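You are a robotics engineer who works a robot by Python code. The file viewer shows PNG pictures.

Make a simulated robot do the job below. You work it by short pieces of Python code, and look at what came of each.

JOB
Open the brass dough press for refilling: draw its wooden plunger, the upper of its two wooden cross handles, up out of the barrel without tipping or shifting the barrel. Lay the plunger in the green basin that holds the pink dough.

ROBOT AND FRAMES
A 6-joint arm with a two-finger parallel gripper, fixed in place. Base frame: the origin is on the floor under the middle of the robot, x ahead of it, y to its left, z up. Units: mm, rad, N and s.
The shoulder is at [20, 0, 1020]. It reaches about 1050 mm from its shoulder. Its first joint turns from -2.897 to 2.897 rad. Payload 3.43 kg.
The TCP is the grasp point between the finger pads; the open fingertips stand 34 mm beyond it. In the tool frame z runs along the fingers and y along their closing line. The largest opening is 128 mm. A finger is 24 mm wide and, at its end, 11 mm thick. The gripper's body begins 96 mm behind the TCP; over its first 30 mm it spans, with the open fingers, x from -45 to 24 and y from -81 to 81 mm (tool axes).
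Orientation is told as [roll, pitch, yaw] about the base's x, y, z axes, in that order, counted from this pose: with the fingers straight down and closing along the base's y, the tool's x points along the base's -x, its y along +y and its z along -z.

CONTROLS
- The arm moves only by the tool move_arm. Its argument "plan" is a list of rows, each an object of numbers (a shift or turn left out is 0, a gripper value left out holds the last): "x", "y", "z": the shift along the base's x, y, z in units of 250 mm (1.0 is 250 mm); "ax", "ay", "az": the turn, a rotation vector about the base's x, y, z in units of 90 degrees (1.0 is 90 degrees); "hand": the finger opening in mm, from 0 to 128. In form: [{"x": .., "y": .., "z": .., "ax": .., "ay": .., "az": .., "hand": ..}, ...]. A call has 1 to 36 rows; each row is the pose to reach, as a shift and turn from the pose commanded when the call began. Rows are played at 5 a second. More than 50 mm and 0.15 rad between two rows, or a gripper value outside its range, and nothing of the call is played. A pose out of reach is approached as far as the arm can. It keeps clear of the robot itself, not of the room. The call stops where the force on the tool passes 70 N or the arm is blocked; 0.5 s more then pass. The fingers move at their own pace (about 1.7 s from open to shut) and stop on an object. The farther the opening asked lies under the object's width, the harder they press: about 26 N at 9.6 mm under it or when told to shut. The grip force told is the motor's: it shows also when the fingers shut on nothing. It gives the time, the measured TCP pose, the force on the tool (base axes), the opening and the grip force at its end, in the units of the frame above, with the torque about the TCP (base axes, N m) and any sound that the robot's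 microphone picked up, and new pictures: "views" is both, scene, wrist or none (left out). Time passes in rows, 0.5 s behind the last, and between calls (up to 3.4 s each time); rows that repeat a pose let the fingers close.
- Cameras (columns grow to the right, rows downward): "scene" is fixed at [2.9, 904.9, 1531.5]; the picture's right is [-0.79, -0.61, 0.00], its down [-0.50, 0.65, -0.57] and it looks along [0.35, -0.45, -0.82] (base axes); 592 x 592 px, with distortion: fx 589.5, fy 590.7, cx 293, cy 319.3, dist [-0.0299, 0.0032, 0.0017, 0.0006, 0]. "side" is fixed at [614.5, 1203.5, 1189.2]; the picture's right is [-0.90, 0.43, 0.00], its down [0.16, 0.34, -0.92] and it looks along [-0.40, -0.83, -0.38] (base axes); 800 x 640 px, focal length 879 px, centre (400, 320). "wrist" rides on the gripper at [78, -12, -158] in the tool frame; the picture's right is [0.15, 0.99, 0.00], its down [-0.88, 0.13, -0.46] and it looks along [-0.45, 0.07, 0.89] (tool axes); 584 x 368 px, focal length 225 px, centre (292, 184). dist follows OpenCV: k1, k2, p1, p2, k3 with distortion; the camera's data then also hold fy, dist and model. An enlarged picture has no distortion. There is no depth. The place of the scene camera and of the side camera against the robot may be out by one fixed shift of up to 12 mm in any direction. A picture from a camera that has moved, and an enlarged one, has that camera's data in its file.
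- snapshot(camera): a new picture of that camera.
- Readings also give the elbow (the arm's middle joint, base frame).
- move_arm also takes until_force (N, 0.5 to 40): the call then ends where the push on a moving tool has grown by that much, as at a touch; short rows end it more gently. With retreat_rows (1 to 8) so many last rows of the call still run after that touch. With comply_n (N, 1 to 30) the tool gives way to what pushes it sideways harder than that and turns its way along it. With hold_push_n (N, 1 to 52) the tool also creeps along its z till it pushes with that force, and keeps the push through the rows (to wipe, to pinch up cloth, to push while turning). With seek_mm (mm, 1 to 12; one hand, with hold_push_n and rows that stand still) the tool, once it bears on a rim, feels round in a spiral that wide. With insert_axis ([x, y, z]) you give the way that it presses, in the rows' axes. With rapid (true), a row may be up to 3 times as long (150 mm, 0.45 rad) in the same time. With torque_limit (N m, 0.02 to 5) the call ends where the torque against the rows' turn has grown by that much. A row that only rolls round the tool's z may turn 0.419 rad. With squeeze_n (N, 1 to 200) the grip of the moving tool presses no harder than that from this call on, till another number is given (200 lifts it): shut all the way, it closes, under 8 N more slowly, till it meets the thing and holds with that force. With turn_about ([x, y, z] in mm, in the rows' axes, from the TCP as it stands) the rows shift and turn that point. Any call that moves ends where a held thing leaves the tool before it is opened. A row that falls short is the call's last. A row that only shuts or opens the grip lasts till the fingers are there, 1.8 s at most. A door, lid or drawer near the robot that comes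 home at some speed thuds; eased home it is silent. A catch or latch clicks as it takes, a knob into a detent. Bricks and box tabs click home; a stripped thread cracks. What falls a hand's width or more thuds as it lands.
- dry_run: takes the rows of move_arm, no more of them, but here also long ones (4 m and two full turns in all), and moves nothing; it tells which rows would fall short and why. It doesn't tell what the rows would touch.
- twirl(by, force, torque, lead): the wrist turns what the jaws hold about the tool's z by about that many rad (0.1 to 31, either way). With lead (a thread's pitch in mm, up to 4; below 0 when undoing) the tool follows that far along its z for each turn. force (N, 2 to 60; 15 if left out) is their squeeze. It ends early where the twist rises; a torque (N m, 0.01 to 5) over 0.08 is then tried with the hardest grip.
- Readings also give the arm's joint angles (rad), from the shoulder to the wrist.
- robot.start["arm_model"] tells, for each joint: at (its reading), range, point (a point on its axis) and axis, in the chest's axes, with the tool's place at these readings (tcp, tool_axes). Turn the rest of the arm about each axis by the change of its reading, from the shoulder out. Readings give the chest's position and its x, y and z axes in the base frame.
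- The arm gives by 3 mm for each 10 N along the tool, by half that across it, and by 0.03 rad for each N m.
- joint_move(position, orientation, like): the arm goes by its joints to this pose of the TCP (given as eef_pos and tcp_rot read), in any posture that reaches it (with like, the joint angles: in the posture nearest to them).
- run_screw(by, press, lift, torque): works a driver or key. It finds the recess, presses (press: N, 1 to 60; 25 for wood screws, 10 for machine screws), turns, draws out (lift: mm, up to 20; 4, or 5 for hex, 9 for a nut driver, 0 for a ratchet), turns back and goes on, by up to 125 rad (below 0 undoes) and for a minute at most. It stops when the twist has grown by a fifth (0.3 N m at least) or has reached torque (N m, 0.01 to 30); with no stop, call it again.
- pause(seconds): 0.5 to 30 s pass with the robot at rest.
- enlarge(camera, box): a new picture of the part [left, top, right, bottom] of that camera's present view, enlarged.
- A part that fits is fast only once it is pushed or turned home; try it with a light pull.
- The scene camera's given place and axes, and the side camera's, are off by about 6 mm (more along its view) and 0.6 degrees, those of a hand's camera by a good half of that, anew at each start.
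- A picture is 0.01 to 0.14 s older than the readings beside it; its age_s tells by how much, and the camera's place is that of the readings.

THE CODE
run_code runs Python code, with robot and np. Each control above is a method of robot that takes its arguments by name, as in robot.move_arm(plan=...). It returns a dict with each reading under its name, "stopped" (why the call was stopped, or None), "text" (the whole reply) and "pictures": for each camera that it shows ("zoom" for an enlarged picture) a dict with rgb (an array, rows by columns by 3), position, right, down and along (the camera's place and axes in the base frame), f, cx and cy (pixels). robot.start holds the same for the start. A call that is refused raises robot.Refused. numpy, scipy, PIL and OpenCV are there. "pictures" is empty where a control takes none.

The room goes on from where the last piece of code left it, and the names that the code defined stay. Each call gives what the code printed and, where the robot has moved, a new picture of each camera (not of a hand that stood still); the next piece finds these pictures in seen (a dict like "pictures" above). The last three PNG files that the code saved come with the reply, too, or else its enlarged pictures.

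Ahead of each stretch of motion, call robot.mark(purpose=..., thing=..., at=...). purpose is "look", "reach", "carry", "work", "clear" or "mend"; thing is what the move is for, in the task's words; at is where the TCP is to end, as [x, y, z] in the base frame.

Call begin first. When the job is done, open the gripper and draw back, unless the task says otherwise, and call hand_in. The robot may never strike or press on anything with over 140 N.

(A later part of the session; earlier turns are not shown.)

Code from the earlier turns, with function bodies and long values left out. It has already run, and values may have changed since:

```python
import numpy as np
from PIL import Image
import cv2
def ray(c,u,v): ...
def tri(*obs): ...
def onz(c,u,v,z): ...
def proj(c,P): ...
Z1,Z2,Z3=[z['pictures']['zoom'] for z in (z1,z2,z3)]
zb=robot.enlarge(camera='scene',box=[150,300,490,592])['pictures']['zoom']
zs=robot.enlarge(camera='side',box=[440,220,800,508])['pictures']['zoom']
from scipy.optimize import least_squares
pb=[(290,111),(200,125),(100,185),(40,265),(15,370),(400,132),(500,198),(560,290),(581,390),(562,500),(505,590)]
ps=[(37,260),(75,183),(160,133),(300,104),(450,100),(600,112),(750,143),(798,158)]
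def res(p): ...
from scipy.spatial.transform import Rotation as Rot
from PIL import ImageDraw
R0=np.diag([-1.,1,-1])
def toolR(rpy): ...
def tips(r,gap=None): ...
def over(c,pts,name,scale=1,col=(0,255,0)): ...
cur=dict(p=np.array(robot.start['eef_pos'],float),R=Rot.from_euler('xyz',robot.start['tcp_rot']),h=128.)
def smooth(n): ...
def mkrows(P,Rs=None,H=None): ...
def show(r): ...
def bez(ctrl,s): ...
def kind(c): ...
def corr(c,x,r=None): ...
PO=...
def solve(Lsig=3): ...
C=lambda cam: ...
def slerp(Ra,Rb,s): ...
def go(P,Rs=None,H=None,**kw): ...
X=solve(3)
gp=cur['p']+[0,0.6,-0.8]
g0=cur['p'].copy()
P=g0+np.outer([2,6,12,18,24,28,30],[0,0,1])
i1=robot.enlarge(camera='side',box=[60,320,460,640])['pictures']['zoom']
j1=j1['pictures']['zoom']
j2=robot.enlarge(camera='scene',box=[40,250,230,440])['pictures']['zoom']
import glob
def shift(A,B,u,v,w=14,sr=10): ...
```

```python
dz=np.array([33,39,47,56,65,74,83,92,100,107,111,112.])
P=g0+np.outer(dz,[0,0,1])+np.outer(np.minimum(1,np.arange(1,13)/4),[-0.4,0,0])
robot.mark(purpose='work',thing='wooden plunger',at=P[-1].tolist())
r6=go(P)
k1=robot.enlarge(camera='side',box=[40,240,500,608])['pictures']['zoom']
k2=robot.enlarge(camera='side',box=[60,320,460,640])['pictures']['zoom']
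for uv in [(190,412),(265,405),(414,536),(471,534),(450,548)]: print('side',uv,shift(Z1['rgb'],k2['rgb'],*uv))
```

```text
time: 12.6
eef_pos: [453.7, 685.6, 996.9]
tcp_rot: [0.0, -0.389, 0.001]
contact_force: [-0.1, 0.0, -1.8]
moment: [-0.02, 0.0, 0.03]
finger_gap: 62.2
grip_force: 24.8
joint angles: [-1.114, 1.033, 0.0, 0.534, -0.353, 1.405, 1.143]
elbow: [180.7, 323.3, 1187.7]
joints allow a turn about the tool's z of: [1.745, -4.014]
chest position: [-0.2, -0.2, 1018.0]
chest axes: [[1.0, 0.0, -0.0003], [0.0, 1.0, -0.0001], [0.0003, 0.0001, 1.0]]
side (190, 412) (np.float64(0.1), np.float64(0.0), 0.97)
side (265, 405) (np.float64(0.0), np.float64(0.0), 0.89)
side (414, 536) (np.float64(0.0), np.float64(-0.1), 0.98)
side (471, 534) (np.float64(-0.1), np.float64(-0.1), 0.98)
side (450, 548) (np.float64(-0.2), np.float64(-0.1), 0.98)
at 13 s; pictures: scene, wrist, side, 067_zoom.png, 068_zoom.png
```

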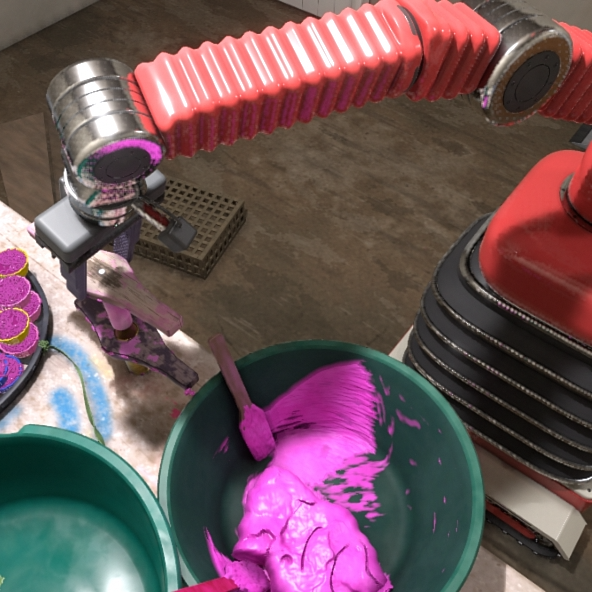

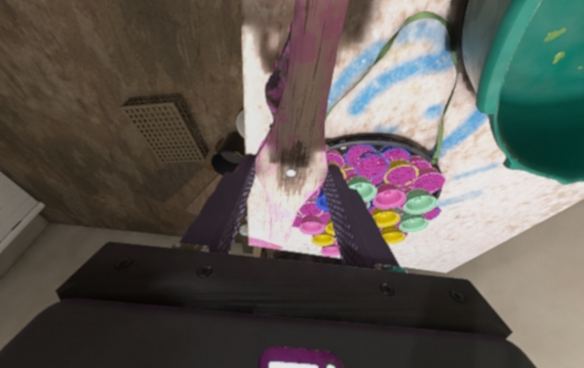

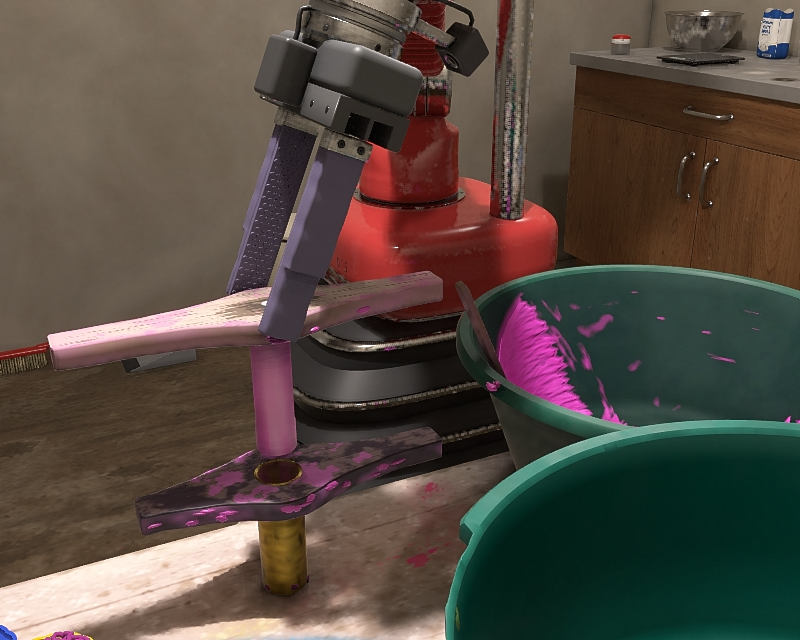

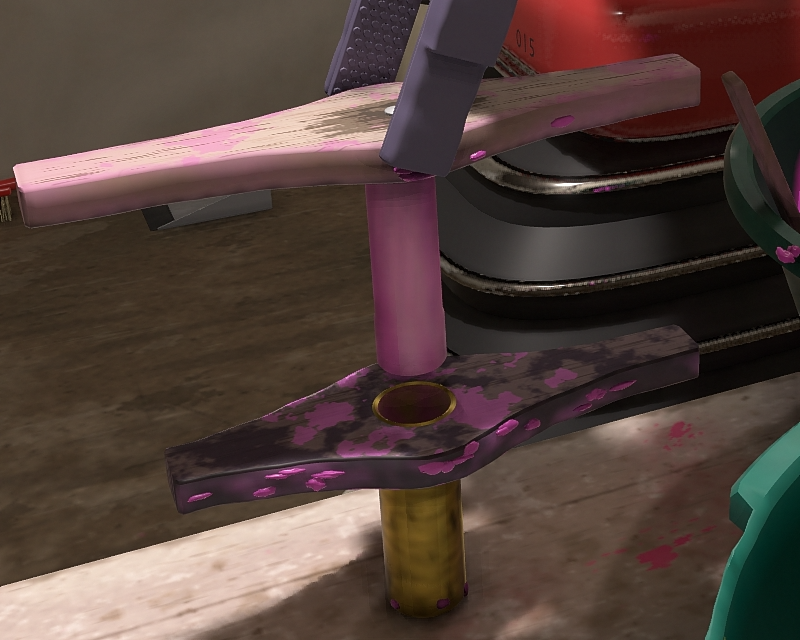

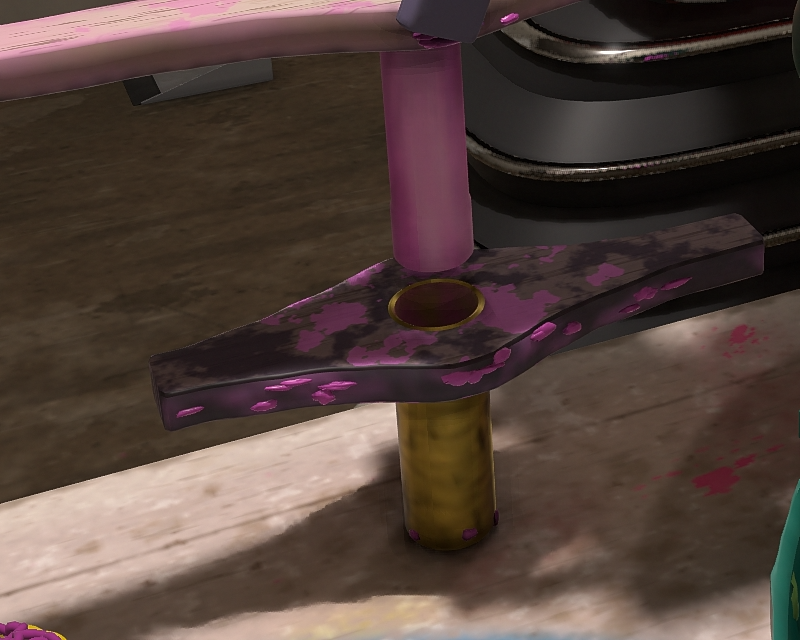

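```python
zbC,zsC=C(zb),C(zs)
def fitrim(Lb,Ls,p0):
    def res(p):
        r=[]
        for c_,L in((zbC,Lb),(zsC,Ls)):
            t=np.linspace(0,2*np.pi,20000)
            q=proj(c_,np.stack([p[0]+p[3]*np.cos(t),p[1]+p[3]*np.sin(t),p[2]+0*t],1))
            for u,v in L: r.append(np.min(np.hypot(q[:,0]-u,q[:,1]-v))*(1 if c_ is zbC else .6))
        return r
    f=least_squares(res,p0,diff_step=3e-4);print(f.x,np.round(f.fun,1));return f.x
rim=fitrim(pb,ps,[116,701,890,180])
cx,cy=rim[:2]
for i,n in enumerate(PO):
    p=X[21+3*i:24+3*i];print(n,p.round(0),'r',np.hypot(p[0]-cx,p[1]-cy).round(1))
def ortho(cam,z,ext=220,sc=1.8):
    n=int(2*ext*sc);g=(np.arange(n)/sc-ext)
    XX,YY=np.meshgrid(cx+g,cy-g)
    q=proj(cam,np.stack([XX,YY,0*XX+z],-1)).astype(np.float32)
    im=Image.fromarray(cv2.remap(cam['rgb'],q[...,0],q[...,1],cv2.INTER_CUBIC));d=ImageDraw.Draw(im)
    for x in range(-100,351,50):
        u=(x-cx+ext)*sc;d.line([u,0,u,n],fill=(255,255,0),width=1);d.text((u+2,2),str(x))
    for y in range(500,921,50):
        v=(cy-y+ext)*sc;d.line([0,v,n,v],fill=(255,255,0),width=1);d.text((2,v+2),str(y))
    return im
ortho(zbC,755).save('a.png');ortho(zbC,890).save('b.png')
print('rod tip', [ (z,proj(C(k2),[461.5,685.5+13,z]).round(0)) for z in (860,865,870)])
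```

```text
[116.219 699.157 889.508 180.469] [0.7 0.4 1.2 0.1 0.6 0.1 1.  0.3 1.4 1.  1.1 3.3 2.4 0.  0.5 0.4 1.4 1.3 0.7]
nail [461. 685. 858.] r 344.9
spat [303. 661. 952.] r 190.6
crumb [303. 715. 890.] r 187.8
s1 [ 49. 582. 797.] r 135.4
s2 [ 22. 581. 845.] r 151.2
s3 [ -7. 616. 838.] r 148.6
s4 [ 35. 605. 763.] r 123.8
s5 [-10. 638. 817.] r 140.7
splat [360. 709. 749.] r 244.0
rod tip [(860, array([445., 280.])), (865, array([444., 267.])), (870, array([443., 255.]))]
at 13 s; pictures: a.png, b.png
```

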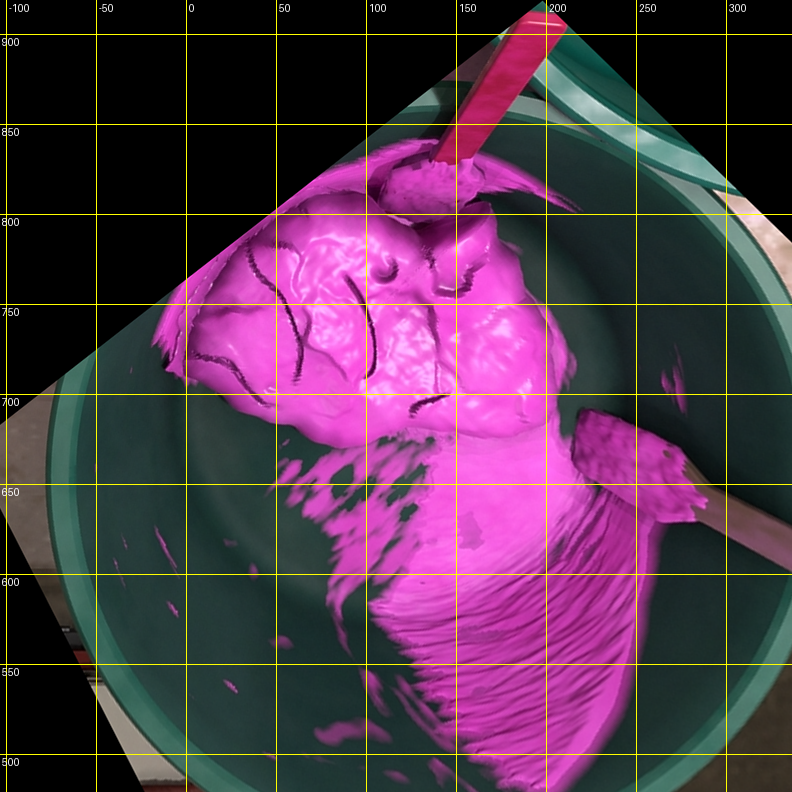

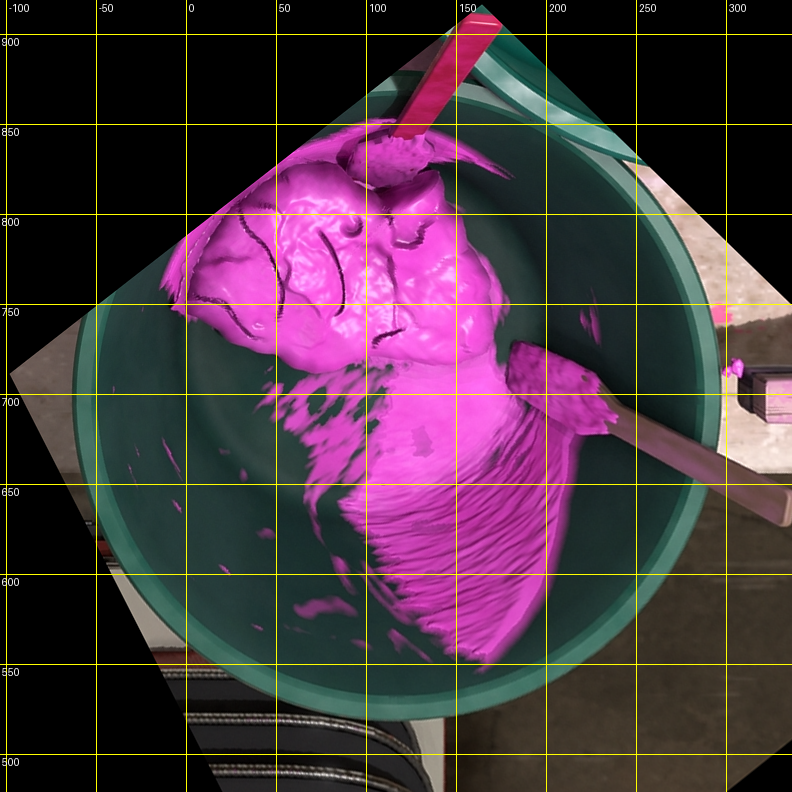

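```python
Rhold=Rot.from_euler('xyz',r6['tcp_rot'])
off=np.array([8.4,-0.4,-26.3])   # hub top from TCP, plunger axes = base axes at the grasp
hp=np.array([[x,sy*np.interp(abs(x),[0,12,45,70,133],[32,31,19,15,12]),z] for x in np.linspace(-126,133,30) for sy in(-1,1) for z in(0,-14)])
rp=np.array([[14*np.cos(t),14*np.sin(t),z] for t in np.arange(12)*np.pi/6 for z in np.linspace(-14,-105,8)])
def gpts(gap):
    L=[[x,s*(gap/2+t),z] for x in(-12,12) for s in(-1,1) for z in np.linspace(35,-96,14) for t in(0,11 if z>5 else 19)]
    L+=[[x,y,z] for x in(-45,24) for y in np.linspace(-85,85,12) for z in(-96,-126,-150)]
    L+=[[78+dx,-12+dy,-158+dz] for dx in(-20,25) for dy in(-20,20) for dz in(8,-30)]
    return np.array(L,float)
def world(p,D,gap=62):
    return p+D.apply(hp+off),p+D.apply(rp+off),p+(D*Rhold).apply(gpts(gap)@R0.T)
prof=np.array([[0,753],[112,753]]+[[135.4+.33*(z-797),z] for z in (760,890)]+[[180,890],[182,878],[135,749]])
def segd(Q,a_,b_):
    d=b_-a_;t=np.clip((Q-a_)@d/(d@d),0,1);return np.linalg.norm(Q-a_-np.outer(t,d),axis=1)
def dbasin(Q):
    q=np.stack([np.hypot(Q[:,0]-cx,Q[:,1]-cy),Q[:,2]],1)
    return min(segd(q,prof[i],prof[i+1]).min() for i in range(len(prof)-1))
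def dspat(Q): return min(segd(Q,np.array([225,672,760.]),np.array([255,668,830.])).min()-25,segd(Q,np.array([255,668,830.]),np.array([303,661,953.])).min()-12)
psi,tilt=np.radians(-15),np.radians(26)
DF=Rot.from_euler('z',psi)*Rot.from_euler('x',tilt)
nv=np.array([np.sin(psi),-np.cos(psi),0]);hv=np.array([np.cos(psi),np.sin(psi),0])
for d in (55,60,65,70):
  for zh in (856,870,885):
    hub=np.array([cx,cy,zh])+d*nv-3.5*hv;p=hub-DF.apply(off);H_,R_,G_=world(p,DF,80)
    print(d,zh,'tcp',p.round(0),'tip',(hub+DF.apply([0,0,-105])).round(0),'low',R_[:,2].min().round(0),'basin',[round(dbasin(q),1) for q in(H_,R_,G_)],'spat',[round(dspat(q)) for q in(H_,R_,G_)])
hub=np.array([cx,cy,856])+62*nv-3.5*hv;pf=hub-DF.apply(off)
hov=pf+[0,0,62]
n=20;s=smooth(n)
P=bez([cur['p'],[440,620,1065],[290,520,1105],[90,590,1085],hov],s)
u=np.clip((s-0.3)/0.68,0,1);u=u*u*(3-2*u)
Ds=slerp(Rot.identity(),DF,u)
Rs=Rot.concatenate([Ds[i]*cur['R'] for i in range(n)])
for i in range(n):
    W=world(P[i],Ds[i]);print(P[i].round(0),round(np.linalg.norm(P[i]-(P[i-1] if i else cur['p']))),round((Ds[i]*Ds[max(i-1,0)].inv()).magnitude(),2),'low',W[1][:,2].min().round(0),[round(dbasin(q)) for q in W],[round(dspat(q)) for q in W])
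print(robot.dry_run(plan=mkrows(np.vstack([P,pf]),Rot.concatenate([Rs,Rs[n-1]])))['text'])
```

```text
55 856 tcp [ 88. 638. 880.] tip [111. 691. 762.] low 755.0 basin [np.float64(5.9), np.float64(2.5), np.float64(20.4)] spat [24, 77, 113]
55 870 tcp [ 88. 638. 894.] tip [111. 691. 776.] low 769.0 basin [np.float64(10.3), np.float64(16.5), np.float64(27.2)] spat [31, 78, 118]
55 885 tcp [ 88. 638. 909.] tip [111. 691. 791.] low 784.0 basin [np.float64(15.0), np.float64(31.5), np.float64(34.8)] spat [41, 82, 125]
60 856 tcp [ 86. 633. 880.] tip [109. 687. 762.] low 755.0 basin [np.float64(3.9), np.float64(2.5), np.float64(15.9)] spat [29, 78, 114]
60 870 tcp [ 86. 633. 894.] tip [109. 687. 776.] low 769.0 basin [np.float64(8.2), np.float64(16.5), np.float64(23.0)] spat [35, 79, 119]
60 885 tcp [ 86. 633. 909.] tip [109. 687. 791.] low 784.0 basin [np.float64(12.9), np.float64(31.5), np.float64(30.8)] spat [44, 82, 126]
65 856 tcp [ 85. 629. 880.] tip [108. 682. 762.] low 755.0 basin [np.float64(1.7), np.float64(2.5), np.float64(11.7)] spat [33, 79, 115]
65 870 tcp [ 85. 629. 894.] tip [108. 682. 776.] low 769.0 basin [np.float64(6.0), np.float64(16.5), np.float64(19.0)] spat [39, 80, 120]
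65 885 tcp [ 85. 629. 909.] tip [108. 682. 791.] low 784.0 basin [np.float64(10.7), np.float64(31.5), np.float64(26.7)] spat [48, 83, 127]
70 856 tcp [ 84. 624. 880.] tip [107. 677. 762.] low 755.0 basin [np.float64(0.3), np.float64(2.5), np.float64(8.0)] spat [38, 80, 116]
70 870 tcp [ 84. 624. 894.] tip [107. 677. 776.] low 769.0 basin [np.float64(3.7), np.float64(16.5), np.float64(15.3)] spat [44, 81, 121]
70 885 tcp [ 84. 624. 909.] tip [107. 677. 791.] low 784.0 basin [np.float64(8.4), np.float64(31.5), np.float64(22.2)] spat [52, 84, 128]
[452. 684. 998.] 2 0.0 low 866.0 [78, 149, 174] [22, 133, 131]
[ 451.  679. 1003.] 7 0.0 low 871.0 [81, 148, 174] [20, 131, 132]
[ 447.  671. 1011.] 12 0.0 low 879.0 [87, 145, 175] [20, 127, 133]
[ 441.  659. 1021.] 17 0.0 low 889.0 [95, 140, 174] [23, 120, 132]
[ 429.  645. 1032.] 22 0.0 low 901.0 [104, 132, 171] [28, 109, 123]
[ 411.  629. 1044.] 27 0.0 low 913.0 [114, 119, 166] [43, 95, 110]
[ 385.  613. 1056.] 32 0.0 low 924.0 [125, 103, 160] [59, 77, 95]
[ 353.  598. 1065.] 36 0.01 low 934.0 [135, 84, 154] [73, 61, 82]
[ 316.  587. 1071.] 40 0.04 low 939.0 [140, 65, 150] [78, 48, 78]
[ 275.  580. 1073.] 42 0.06 low 941.0 [141, 53, 148] [84, 46, 85]
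[ 233.  578. 1070.] 42 0.08 low 938.0 [135, 48, 137] [91, 56, 100]
[ 194.  581. 1061.] 41 0.09 low 931.0 [125, 48, 126] [91, 73, 114]
[ 159.  587. 1048.] 38 0.08 low 919.0 [112, 65, 112] [85, 90, 129]
[ 131.  596. 1031.] 34 0.07 low 903.0 [99, 85, 98] [76, 99, 143]
[ 110.  606. 1011.] 30 0.05 low 885.0 [79, 97, 85] [71, 101, 153]
[ 97. 615. 990.] 26 0.03 low 865.0 [59, 100, 75] [70, 103, 157]
[ 90. 622. 971.] 22 0.01 low 846.0 [41, 93, 67] [66, 102, 157]
[ 87. 627. 955.] 17 0.0 low 831.0 [29, 78, 59] [61, 99, 151]
[ 86. 631. 945.] 11 0.0 low 821.0 [24, 68, 55] [57, 96, 146]
[ 86. 632. 942.] 4 0.0 low 817.0 [23, 64, 54] [56, 95, 144]
would fall short: row 15, 16, 17, 18, 19, 20, 21 (row 15: the arm would meet the robot's body; short by 33.0 mm and 0.052 rad; no clear posture reaches the last pose from here; it does with the tool turned by [-0.227, 0.105, -0.087] rad about the base axes)
at 13 s; pictures: scene, wrist, side
```

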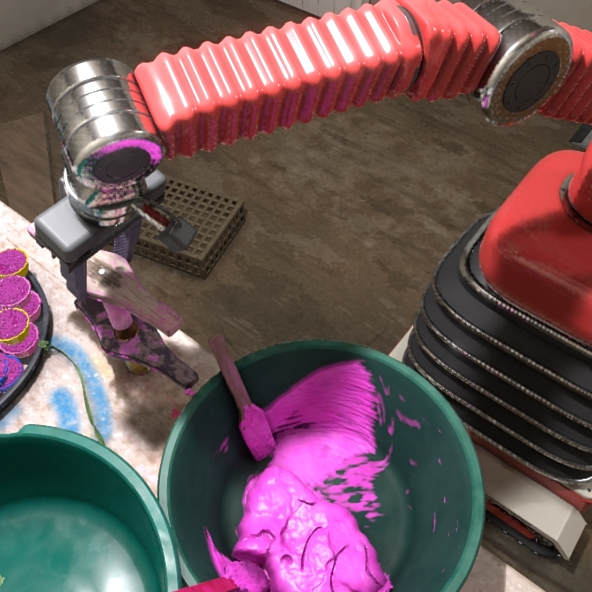

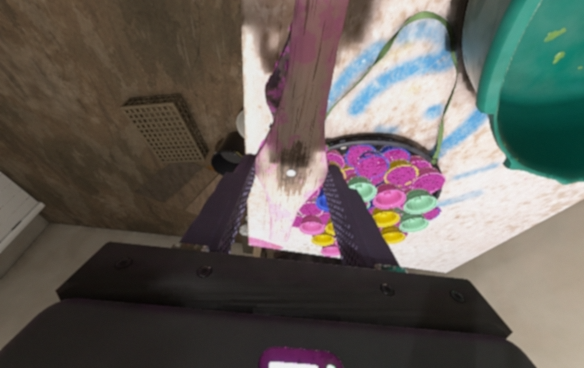

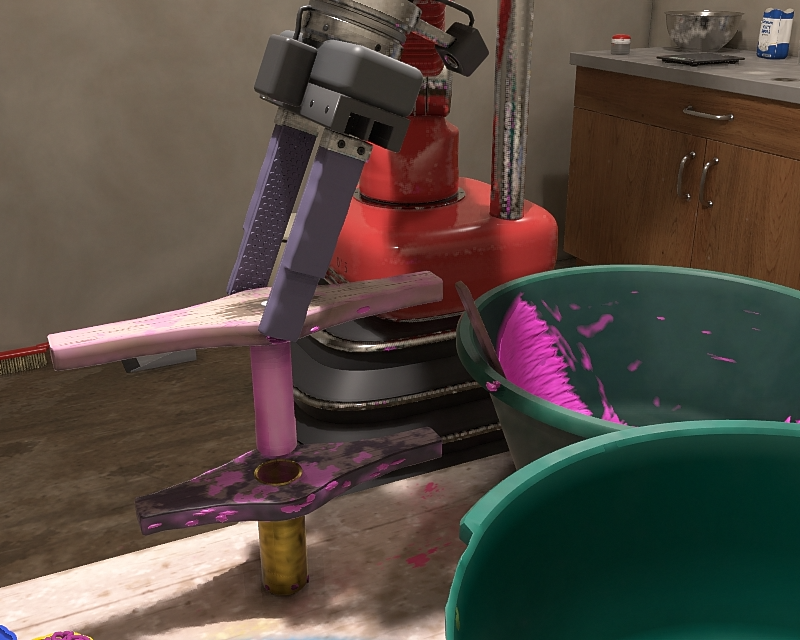

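```python
def final(psi,tilt,pit=0,d=62,zh=856,al=-3.5):
    psi=np.radians(psi)
    D=Rot.from_euler('z',psi)*Rot.from_euler('x',tilt,degrees=True)*Rot.from_euler('y',pit,degrees=True)
    nv=np.array([np.sin(psi),-np.cos(psi),0]);hv=np.array([np.cos(psi),np.sin(psi),0])
    hub=np.array([cx,cy,zh])+d*nv+al*hv
    return hub-D.apply(off),D
def path(pf,DF,up=62,n=20):
    hov=pf+[0,0,up];s=smooth(n)
    P=bez([cur['p'],[440,620,1065],[300,520,1105],[hov[0]+5,hov[1]-25,1085],hov],s)
    u=np.clip((s-0.3)/0.68,0,1);u=u*u*(3-2*u)
    Ds=slerp(Rot.identity(),DF,u)
    return P,Ds,Rot.concatenate([Ds[i]*cur['R'] for i in range(n)])
def test(pf,DF,up=62):
    P,Ds,Rs=path(pf,DF,up)
    return robot.dry_run(plan=mkrows(np.vstack([P,pf]),Rot.concatenate([Rs,Rs[len(P)-1]])))['text']
for ps_ in (-15,-8,0):
  for tl in (14,20,26):
    for pit in (0,6,12):
        pf,D=final(ps_,tl,pit)
        w=pf-251*(D*cur['R']).apply([0,0,-1])
        print(ps_,tl,pit,w.round(0),test(pf,D)[:130])
```

```text
-15 14 0 [ -21.  608. 1106.] would fall short: row 15, 16, 17, 18, 19, 20, 21 (row 15: the arm would meet the robot's body; short by 16.0 mm and 0.017 rad; ano
-15 14 6 [   5.  598. 1116.] would fall short: row 16, 17, 18, 19, 20, 21 (row 16: the arm would meet the robot's body; short by 3.0 mm and 0.0 rad; another po
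-15 14 12 [  32.  589. 1122.] every row is in reach
-15 20 0 [ -28.  583. 1098.] would fall short: row 15, 16, 17, 18, 19, 20, 21 (row 15: the arm would meet the robot's body; short by 24.0 mm and 0.035 rad; ano
-15 20 6 [  -2.  572. 1107.] would fall short: row 16, 17, 18, 19, 20, 21 (row 16: the arm would meet the robot's body; short by 15.0 mm and 0.017 rad; another
-15 20 12 [  25.  563. 1114.] every row is in reach
-15 26 0 [ -34.  559. 1088.] would fall short: row 15, 16, 17, 18, 19, 20, 21 (row 15: the arm would meet the robot's body; short by 30.0 mm and 0.052 rad; no 
-15 26 6 [  -9.  547. 1097.] would fall short: row 16, 17, 18, 19, 20, 21 (row 16: the arm would meet the robot's body; short by 26.0 mm and 0.035 rad; no clea
-15 26 12 [  18.  537. 1103.] would fall short: row 19, 20, 21 (row 19: the arm would meet the robot's body; short by 7.0 mm and 0.0 rad; another posture of the
-8 14 0 [  -9.  592. 1106.] would fall short: row 16, 17, 18, 19, 20, 21 (row 16: the arm would meet the robot's body; short by 27.0 mm and 0.017 rad; another
-8 14 6 [  18.  585. 1116.] every row is in reach
-8 14 12 [  46.  580. 1122.] every row is in reach
-8 20 0 [ -13.  566. 1098.] would fall short: row 15, 16, 17, 18, 19, 20, 21 (row 15: the arm would meet the robot's body; short by 6.0 mm and 0.0 rad; anothe
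-8 20 6 [  14.  559. 1107.] would fall short: row 18, 19, 20, 21 (row 18: the arm would meet the robot's body; short by 12.0 mm and 0.0 rad; another posture o
-8 20 12 [  42.  553. 1114.] every row is in reach
-8 26 0 [ -16.  541. 1088.] would fall short: row 15, 16, 17, 18, 19, 20, 21 (row 15: the arm would meet the robot's body; short by 10.0 mm and 0.017 rad; no 
-8 26 6 [  11.  533. 1097.] would fall short: row 17, 18, 19, 20, 21 (row 17: the arm would meet the robot's body; short by 8.0 mm and 0.0 rad; no clear postu
-8 26 12 [  38.  527. 1103.] every row is in reach
0 14 0 [   7.  575. 1106.] would fall short: row 17, 18, 19, 20, 21 (row 17: the arm would meet the robot's body; short by 20.0 mm and 0.0 rad; another postu
0 14 6 [  35.  573. 1116.] every row is in reach
0 14 12 [  63.  571. 1122.] every row is in reach
0 20 0 [   7.  549. 1098.] would fall short: row 17, 18, 19, 20, 21 (row 17: the arm would meet the robot's body; short by 20.0 mm and 0.0 rad; another postu
0 20 6 [  35.  546. 1107.] every row is in reach
0 20 12 [  63.  544. 1114.] every row is in reach
0 26 0 [   7.  525. 1088.] would fall short: row 17, 18, 19, 20, 21 (row 17: the arm would meet the robot's body; short by 20.0 mm and 0.017 rad; no clear po
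0 26 6 [  35.  520. 1097.] every row is in reach
0 26 12 [  63.  517. 1103.] every row is in reach
at 13 s; pictures: scene, wrist, side
```

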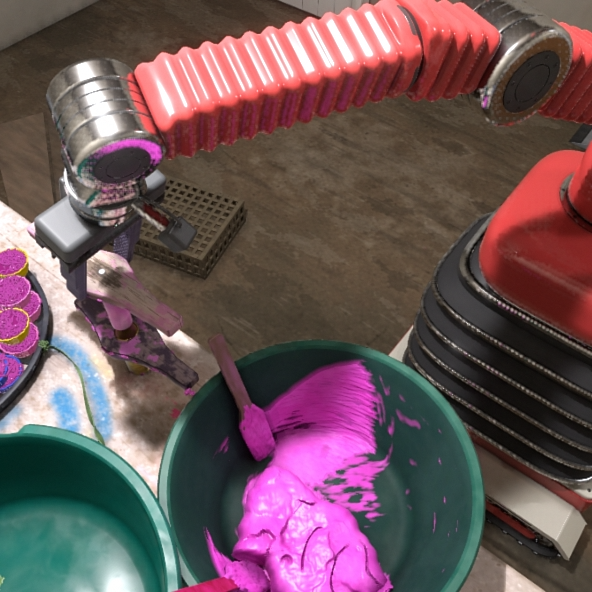

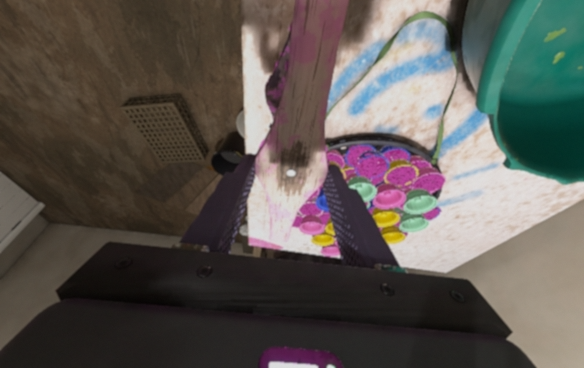

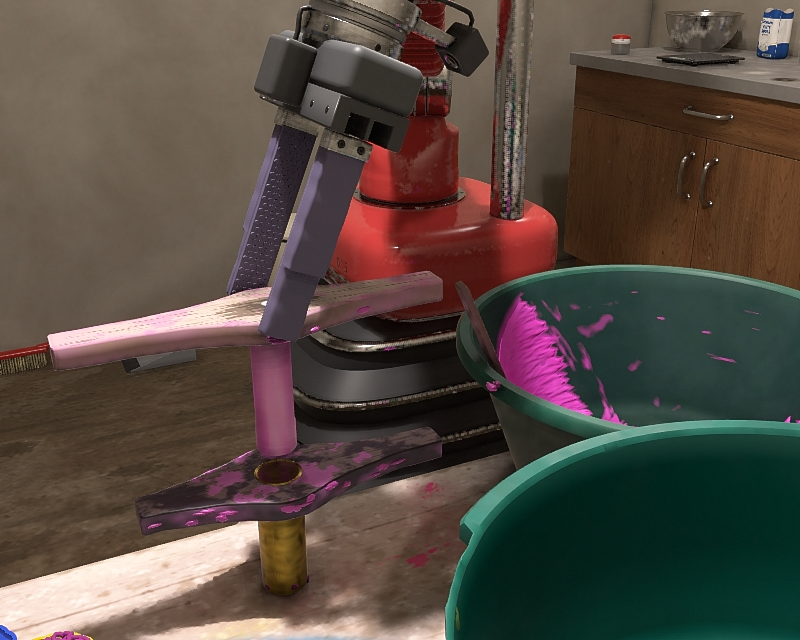

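```python
def path(pf,DF,up=62,n=18):
    hov=pf+[0,0,up];s=smooth(n)
    P=bez([cur['p'],[445,625,1070],[320,510,1105],[hov[0]+5,hov[1]-15,1085],hov],s)
    u=np.clip((s-0.15)/0.78,0,1);u=0.5*u+0.5*u*u*(3-2*u)
    Ds=slerp(Rot.identity(),DF,u)
    return P,Ds,Rot.concatenate([Ds[i]*cur['R'] for i in range(n)])
for ps_ in (40,45,50):
  for tl in (20,24):
    pf,D=final(ps_,tl,0,d=61,zh=856);W=world(pf,D,80)
    print(ps_,tl,pf.round(0),'tip',(pf+D.apply(off+[0,0,-105])).round(0),[round(float(dbasin(q)),1) for q in W],[round(dspat(q)) for q in W],test(pf,D)[:90])
pf,DF=final(45,22,0,d=60,zh=856)
P,Ds,Rs=path(pf,DF,55)
for i in range(len(P)):
    W=world(P[i],Ds[i]);print(P[i].round(0),round(np.linalg.norm(P[i]-(P[i-1] if i else cur['p']))),round((Ds[i]*Ds[max(i-1,0)].inv()).magnitude(),2),'low',W[1][:,2].min().round(0),[round(dbasin(q)) for q in W],[round(dspat(q)) for q in W])
print(test(pf,DF,55))
W=world(pf,DF);over(zbC,np.vstack(W[:2]),'a.png')
```

```text
40 20 [152. 638. 881.] tip [130. 678. 757.] [2.8, 0.2, 23.1] [19, 54, 48] every row is in reach
40 24 [153. 637. 880.] tip [125. 683. 760.] [3.2, 1.4, 17.7] [19, 57, 47] every row is in reach
45 20 [157. 642. 881.] tip [131. 679. 757.] [2.8, 0.2, 23.1] [25, 51, 39] every row is in reach
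45 24 [158. 640. 880.] tip [127. 684. 760.] [3.2, 1.4, 17.7] [25, 55, 38] every row is in reach
50 20 [162. 645. 881.] tip [133. 680. 757.] [2.8, 0.2, 23.1] [29, 49, 30] every row is in reach
50 24 [163. 644. 880.] tip [128. 685. 760.] [3.2, 1.4, 17.7] [29, 53, 30] every row is in reach
[452. 684. 998.] 3 0.0 low 867.0 [78, 149, 174] [22, 134, 132]
[ 451.  678. 1005.] 9 0.0 low 873.0 [83, 148, 175] [21, 131, 133]
[ 448.  668. 1015.] 14 0.0 low 883.0 [91, 145, 177] [23, 127, 135]
[ 440.  654. 1027.] 20 0.0 low 896.0 [101, 140, 177] [28, 120, 133]
[ 427.  638. 1041.] 25 0.02 low 910.0 [113, 132, 175] [38, 108, 124]
[ 407.  620. 1054.] 30 0.06 low 922.0 [126, 117, 170] [59, 91, 110]
[ 380.  604. 1065.] 33 0.08 low 933.0 [137, 98, 164] [78, 69, 95]
[ 347.  592. 1072.] 36 0.1 low 940.0 [144, 76, 158] [83, 44, 84]
[ 310.  587. 1074.] 37 0.12 low 942.0 [145, 58, 154] [80, 28, 84]
[ 272.  589. 1069.] 38 0.12 low 938.0 [136, 48, 140] [71, 31, 91]
[ 238.  596. 1058.] 37 0.11 low 928.0 [120, 45, 121] [52, 50, 93]
[ 208.  607. 1041.] 36 0.1 low 911.0 [104, 65, 103] [33, 70, 87]
[ 186.  618. 1019.] 33 0.08 low 891.0 [85, 86, 87] [38, 77, 85]
[171. 628. 995.] 30 0.05 low 868.0 [63, 96, 76] [53, 81, 85]
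[162. 635. 972.] 26 0.03 low 845.0 [43, 92, 70] [59, 81, 82]
[158. 639. 953.] 20 0.0 low 826.0 [28, 73, 61] [59, 77, 77]
[157. 641. 940.] 13 0.0 low 813.0 [22, 60, 56] [57, 73, 71]
[157. 642. 936.] 5 0.0 low 808.0 [21, 55, 55] [56, 72, 68]
every row is in reach
at 13 s; pictures: scene, wrist, side, a.png
```

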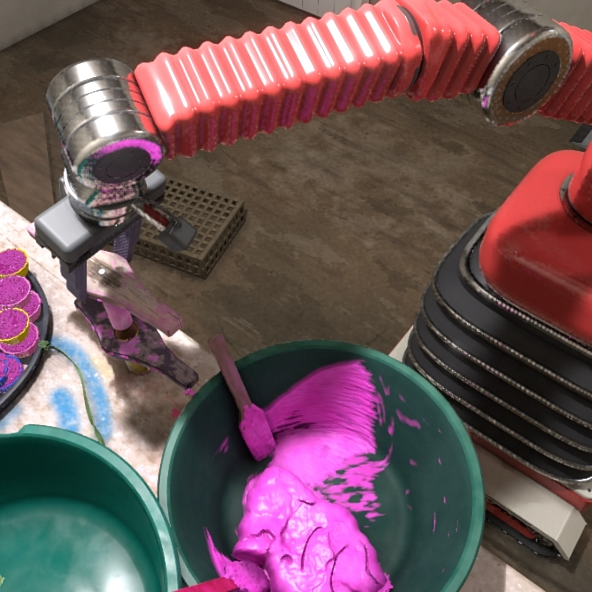

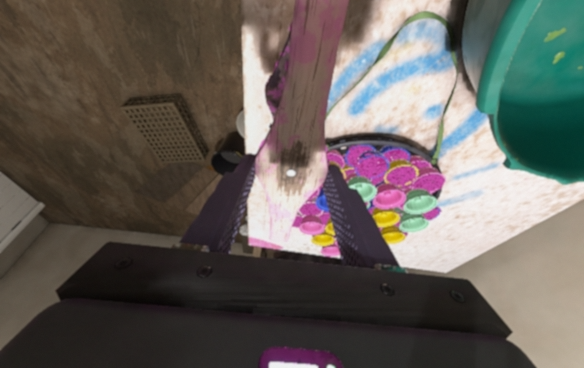

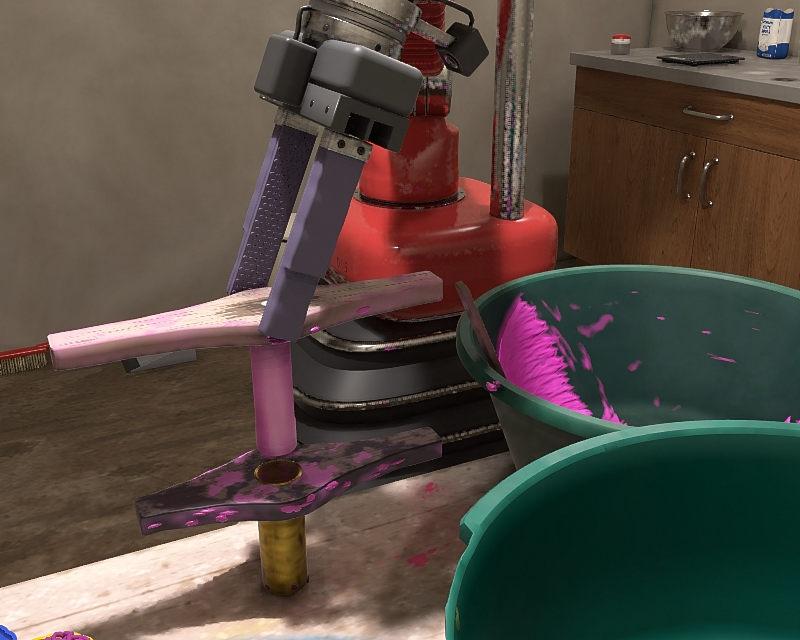

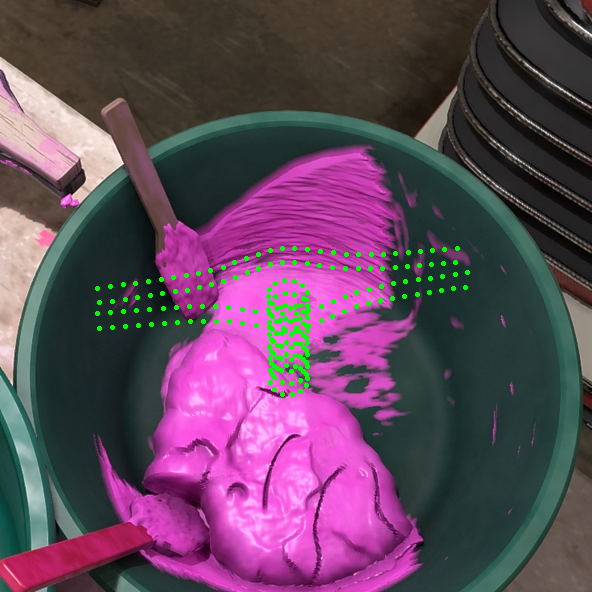

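```python
def path(pf,DF,up=62,n=19):
    hov=pf+[0,0,up];s=smooth(n)
    P=bez([cur['p'],[448,630,1078],[320,485,1110],[hov[0],hov[1]-22,1088],hov],s)
    u=np.clip((s-0.17)/0.78,0,1);u=0.5*u+0.5*u*u*(3-2*u)
    Ds=slerp(Rot.identity(),DF,u)
    return P,Ds,Rot.concatenate([Ds[i]*cur['R'] for i in range(n)])
P,Ds,Rs=path(pf,DF,50)
mins=np.array([[dbasin(q) for q in world(P[i],Ds[i])]+[dspat(q) for q in world(P[i],Ds[i])] for i in range(len(P))]).min(0)
print(mins.round(0));assert mins.min()>17
robot.mark(purpose='carry',thing='wooden plunger',at=pf.round(1).tolist())
r7=go(P,Rs)
m1=robot.enlarge(camera='scene',box=[150,300,490,592])['pictures']['zoom']
m2=robot.enlarge(camera='side',box=[440,180,800,468])['pictures']['zoom']
m3=robot.enlarge(camera='wrist',box=[130,0,470,260])['pictures']['zoom']
```

```text
[19. 47. 52. 21. 38. 65.]
time: 16.6
eef_pos: [154.7, 641.0, 930.2]
tcp_rot: [0.412, -0.359, 0.631]
contact_force: [0.1, 0.6, -0.7]
moment: [0.02, -0.01, -0.03]
finger_gap: 62.2
grip_force: 25.0
joint angles: [-1.321, 0.401, 0.0, 1.857, 0.297, 0.367, 0.365]
elbow: [67.7, 187.4, 1368.0]
joints allow a turn about the tool's z of: [2.618, -3.316]
chest position: [-0.4, -0.2, 1018.0]
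chest axes: [[1.0, 0.0, -0.0001], [0.0, 1.0, -0.0001], [0.0001, 0.0001, 1.0]]
at 17 s; pictures: scene, wrist, side, 110_zoom.png, 111_zoom.png, 112_zoom.png
```

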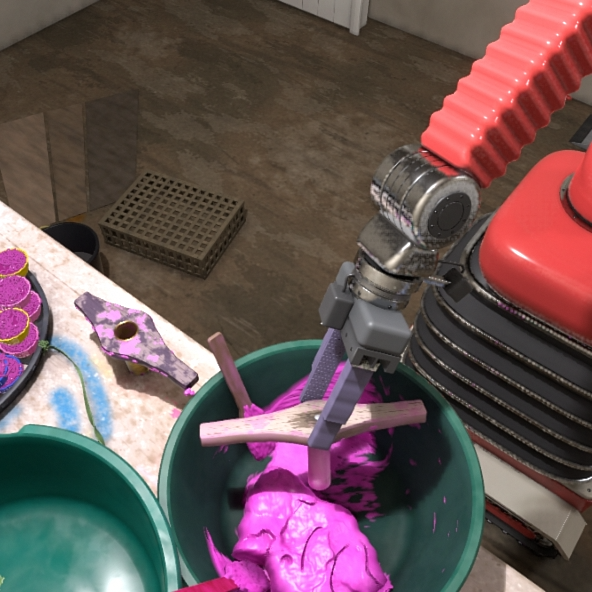

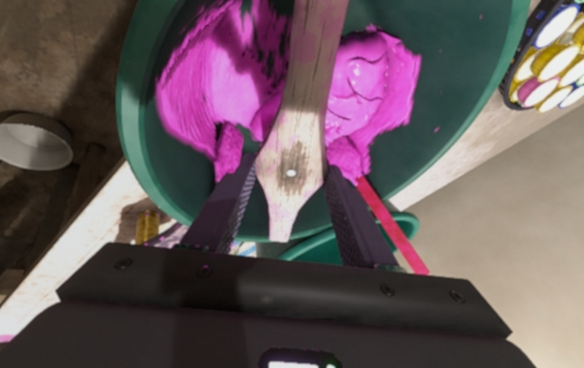

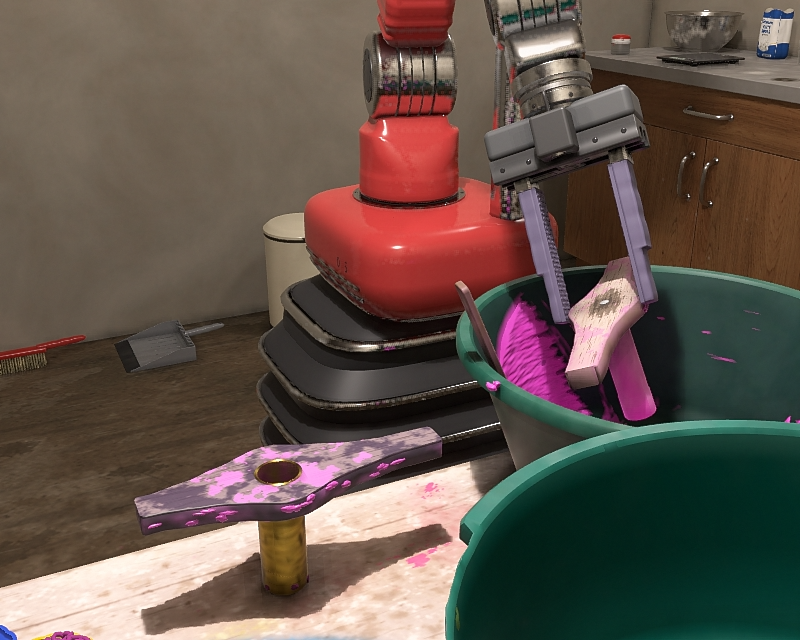

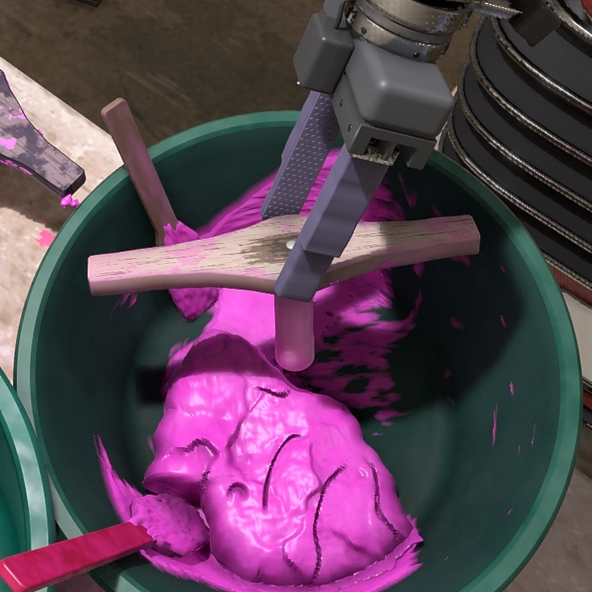

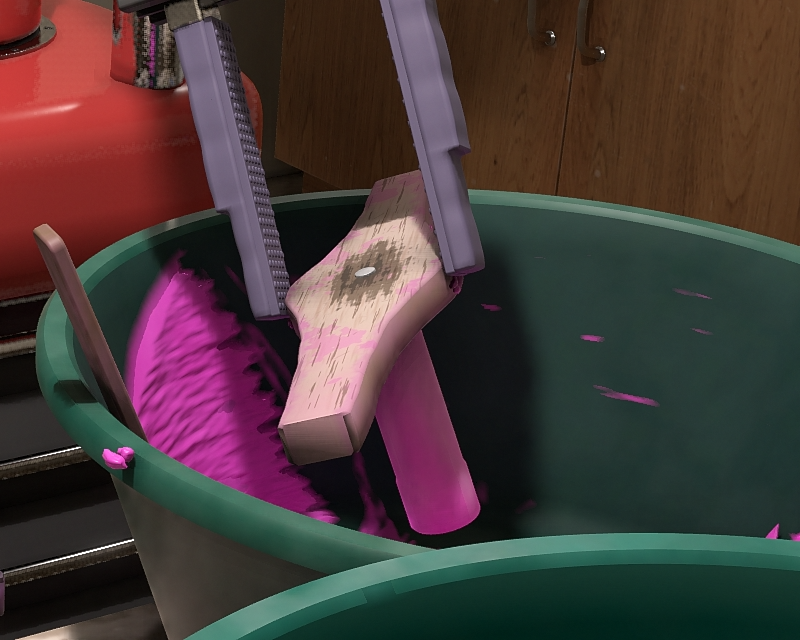

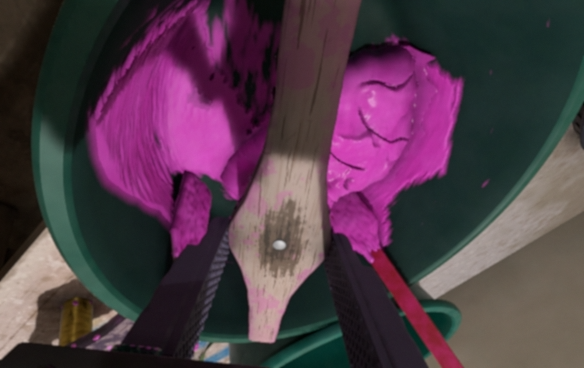

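```python
pm=np.array(r7['eef_pos']);Dm=Rot.from_euler('xyz',r7['tcp_rot'])*Rhold.inv()
print('cmd',cur['p'],'meas',pm,(Dm*DF.inv()).as_rotvec())
W=world(pm,Dm)
over(C(m1),np.vstack([W[0][[0,1,2,3,-1,-2,-3,-4]],W[1][7::8]]),'a.png');over(C(m2),np.vstack([W[0][[0,1,2,3,-1,-2,-3,-4]],W[1][7::8]]),'b.png')
print('nail',tri((C(m1),290,244),(C(m2),365,272),(C(m3),279,244.5)),pm+Dm.apply(off))
print('spat blade tip',tri((C(zb),193,319),(C(m3),183,174)))
print('spat blade tip2',tri((C(zb),216,297),(C(m3),172,176)))
for z in (0,-20,-40,-50,-55):
    Wz=world(pm+[0,0,z],Dm);H_=Wz[0]
    print(z,'ends',round(dbasin(H_[:4]),1),round(dbasin(H_[-4:]),1),'rod low',Wz[1][:,2].min().round(1))
```

```text
cmd [156.935 641.612 930.535] meas [154.7 641.  930.2] [-0.     0.001 -0.003]
nail (array([156.1, 653. , 908.8]), [2.1, 0.8, 1.7]) [153.954 653.64  905.663]
spat blade tip (array([231.3, 677.9, 720.2]), [3.8, 3.8])
spat blade tip2 (array([225. , 657.9, 745.3]), [7.1, 7.1])
0 ends 17.9 21.2 rod low 803.1
-20 ends 11.7 14.9 rod low 783.1
-40 ends 5.4 8.7 rod low 763.1
-50 ends 2.3 5.5 rod low 753.1
-55 ends 0.7 4.0 rod low 748.1
at 17 s; pictures: a.png, b.png
```

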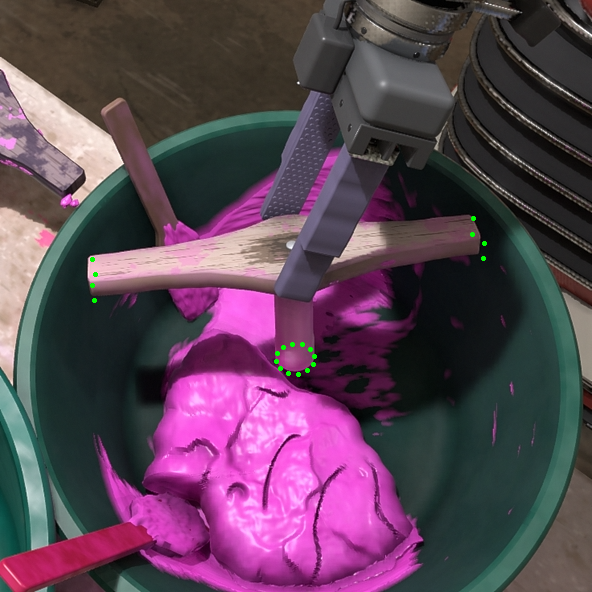

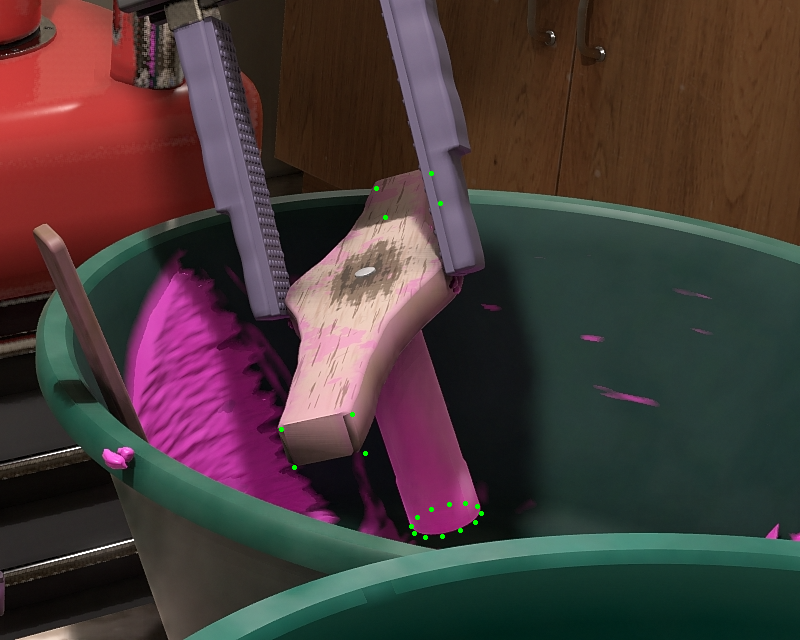

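```python
dz=np.cumsum([4,5,5,5,5,4,4,3]+[2.2]*11)
P=cur['p']-np.outer(dz,[0,0,1])
robot.mark(purpose='carry',thing='wooden plunger',at=pf.round(1).tolist())
r8=go(P,until_force=2.0)
m4=robot.enlarge(camera='scene',box=[150,300,490,592])['pictures']['zoom']
m5=robot.enlarge(camera='side',box=[440,180,800,468])['pictures']['zoom']
m6=robot.enlarge(camera='wrist',box=[130,0,470,260])['pictures']['zoom']
pm=np.array(r8['eef_pos']);Dm=Rot.from_euler('xyz',r8['tcp_rot'])*Rhold.inv();W=world(pm,Dm,80)
print('ends',dbasin(W[0][:4]),dbasin(W[0][-4:]),'rod low',W[1][:,2].min(),'gripper',dbasin(W[2]),dspat(W[2]))
```

```text
time: 18.6
eef_pos: [157.6, 641.0, 904.0]
tcp_rot: [0.414, -0.359, 0.631]
contact_force: [0.6, -0.2, 0.3]
moment: [-0.02, -0.01, 0.04]
finger_gap: 62.2
grip_force: 25.3
joint angles: [-1.319, 0.44, 0.0, 1.874, 0.349, 0.314, 0.307]
elbow: [73.3, 199.1, 1365.4]
joints allow a turn about the tool's z of: [2.618, -3.316]
chest position: [-0.4, -0.2, 1018.0]
chest axes: [[1.0, 0.0, -0.0001], [0.0, 1.0, -0.0001], [0.0001, 0.0001, 1.0]]
stopped in row 8: the force on the tool changed by as much as was asked; the commanded pose now lies on the row's line, as far along as the tool got
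ends 10.596478194955834 10.446935569517397 rod low 776.9417866646245 gripper 31.292640952765662 46.12757024277549
at 19 s; pictures: scene, wrist, side, 116_zoom.png, 117_zoom.png, 118_zoom.png
```

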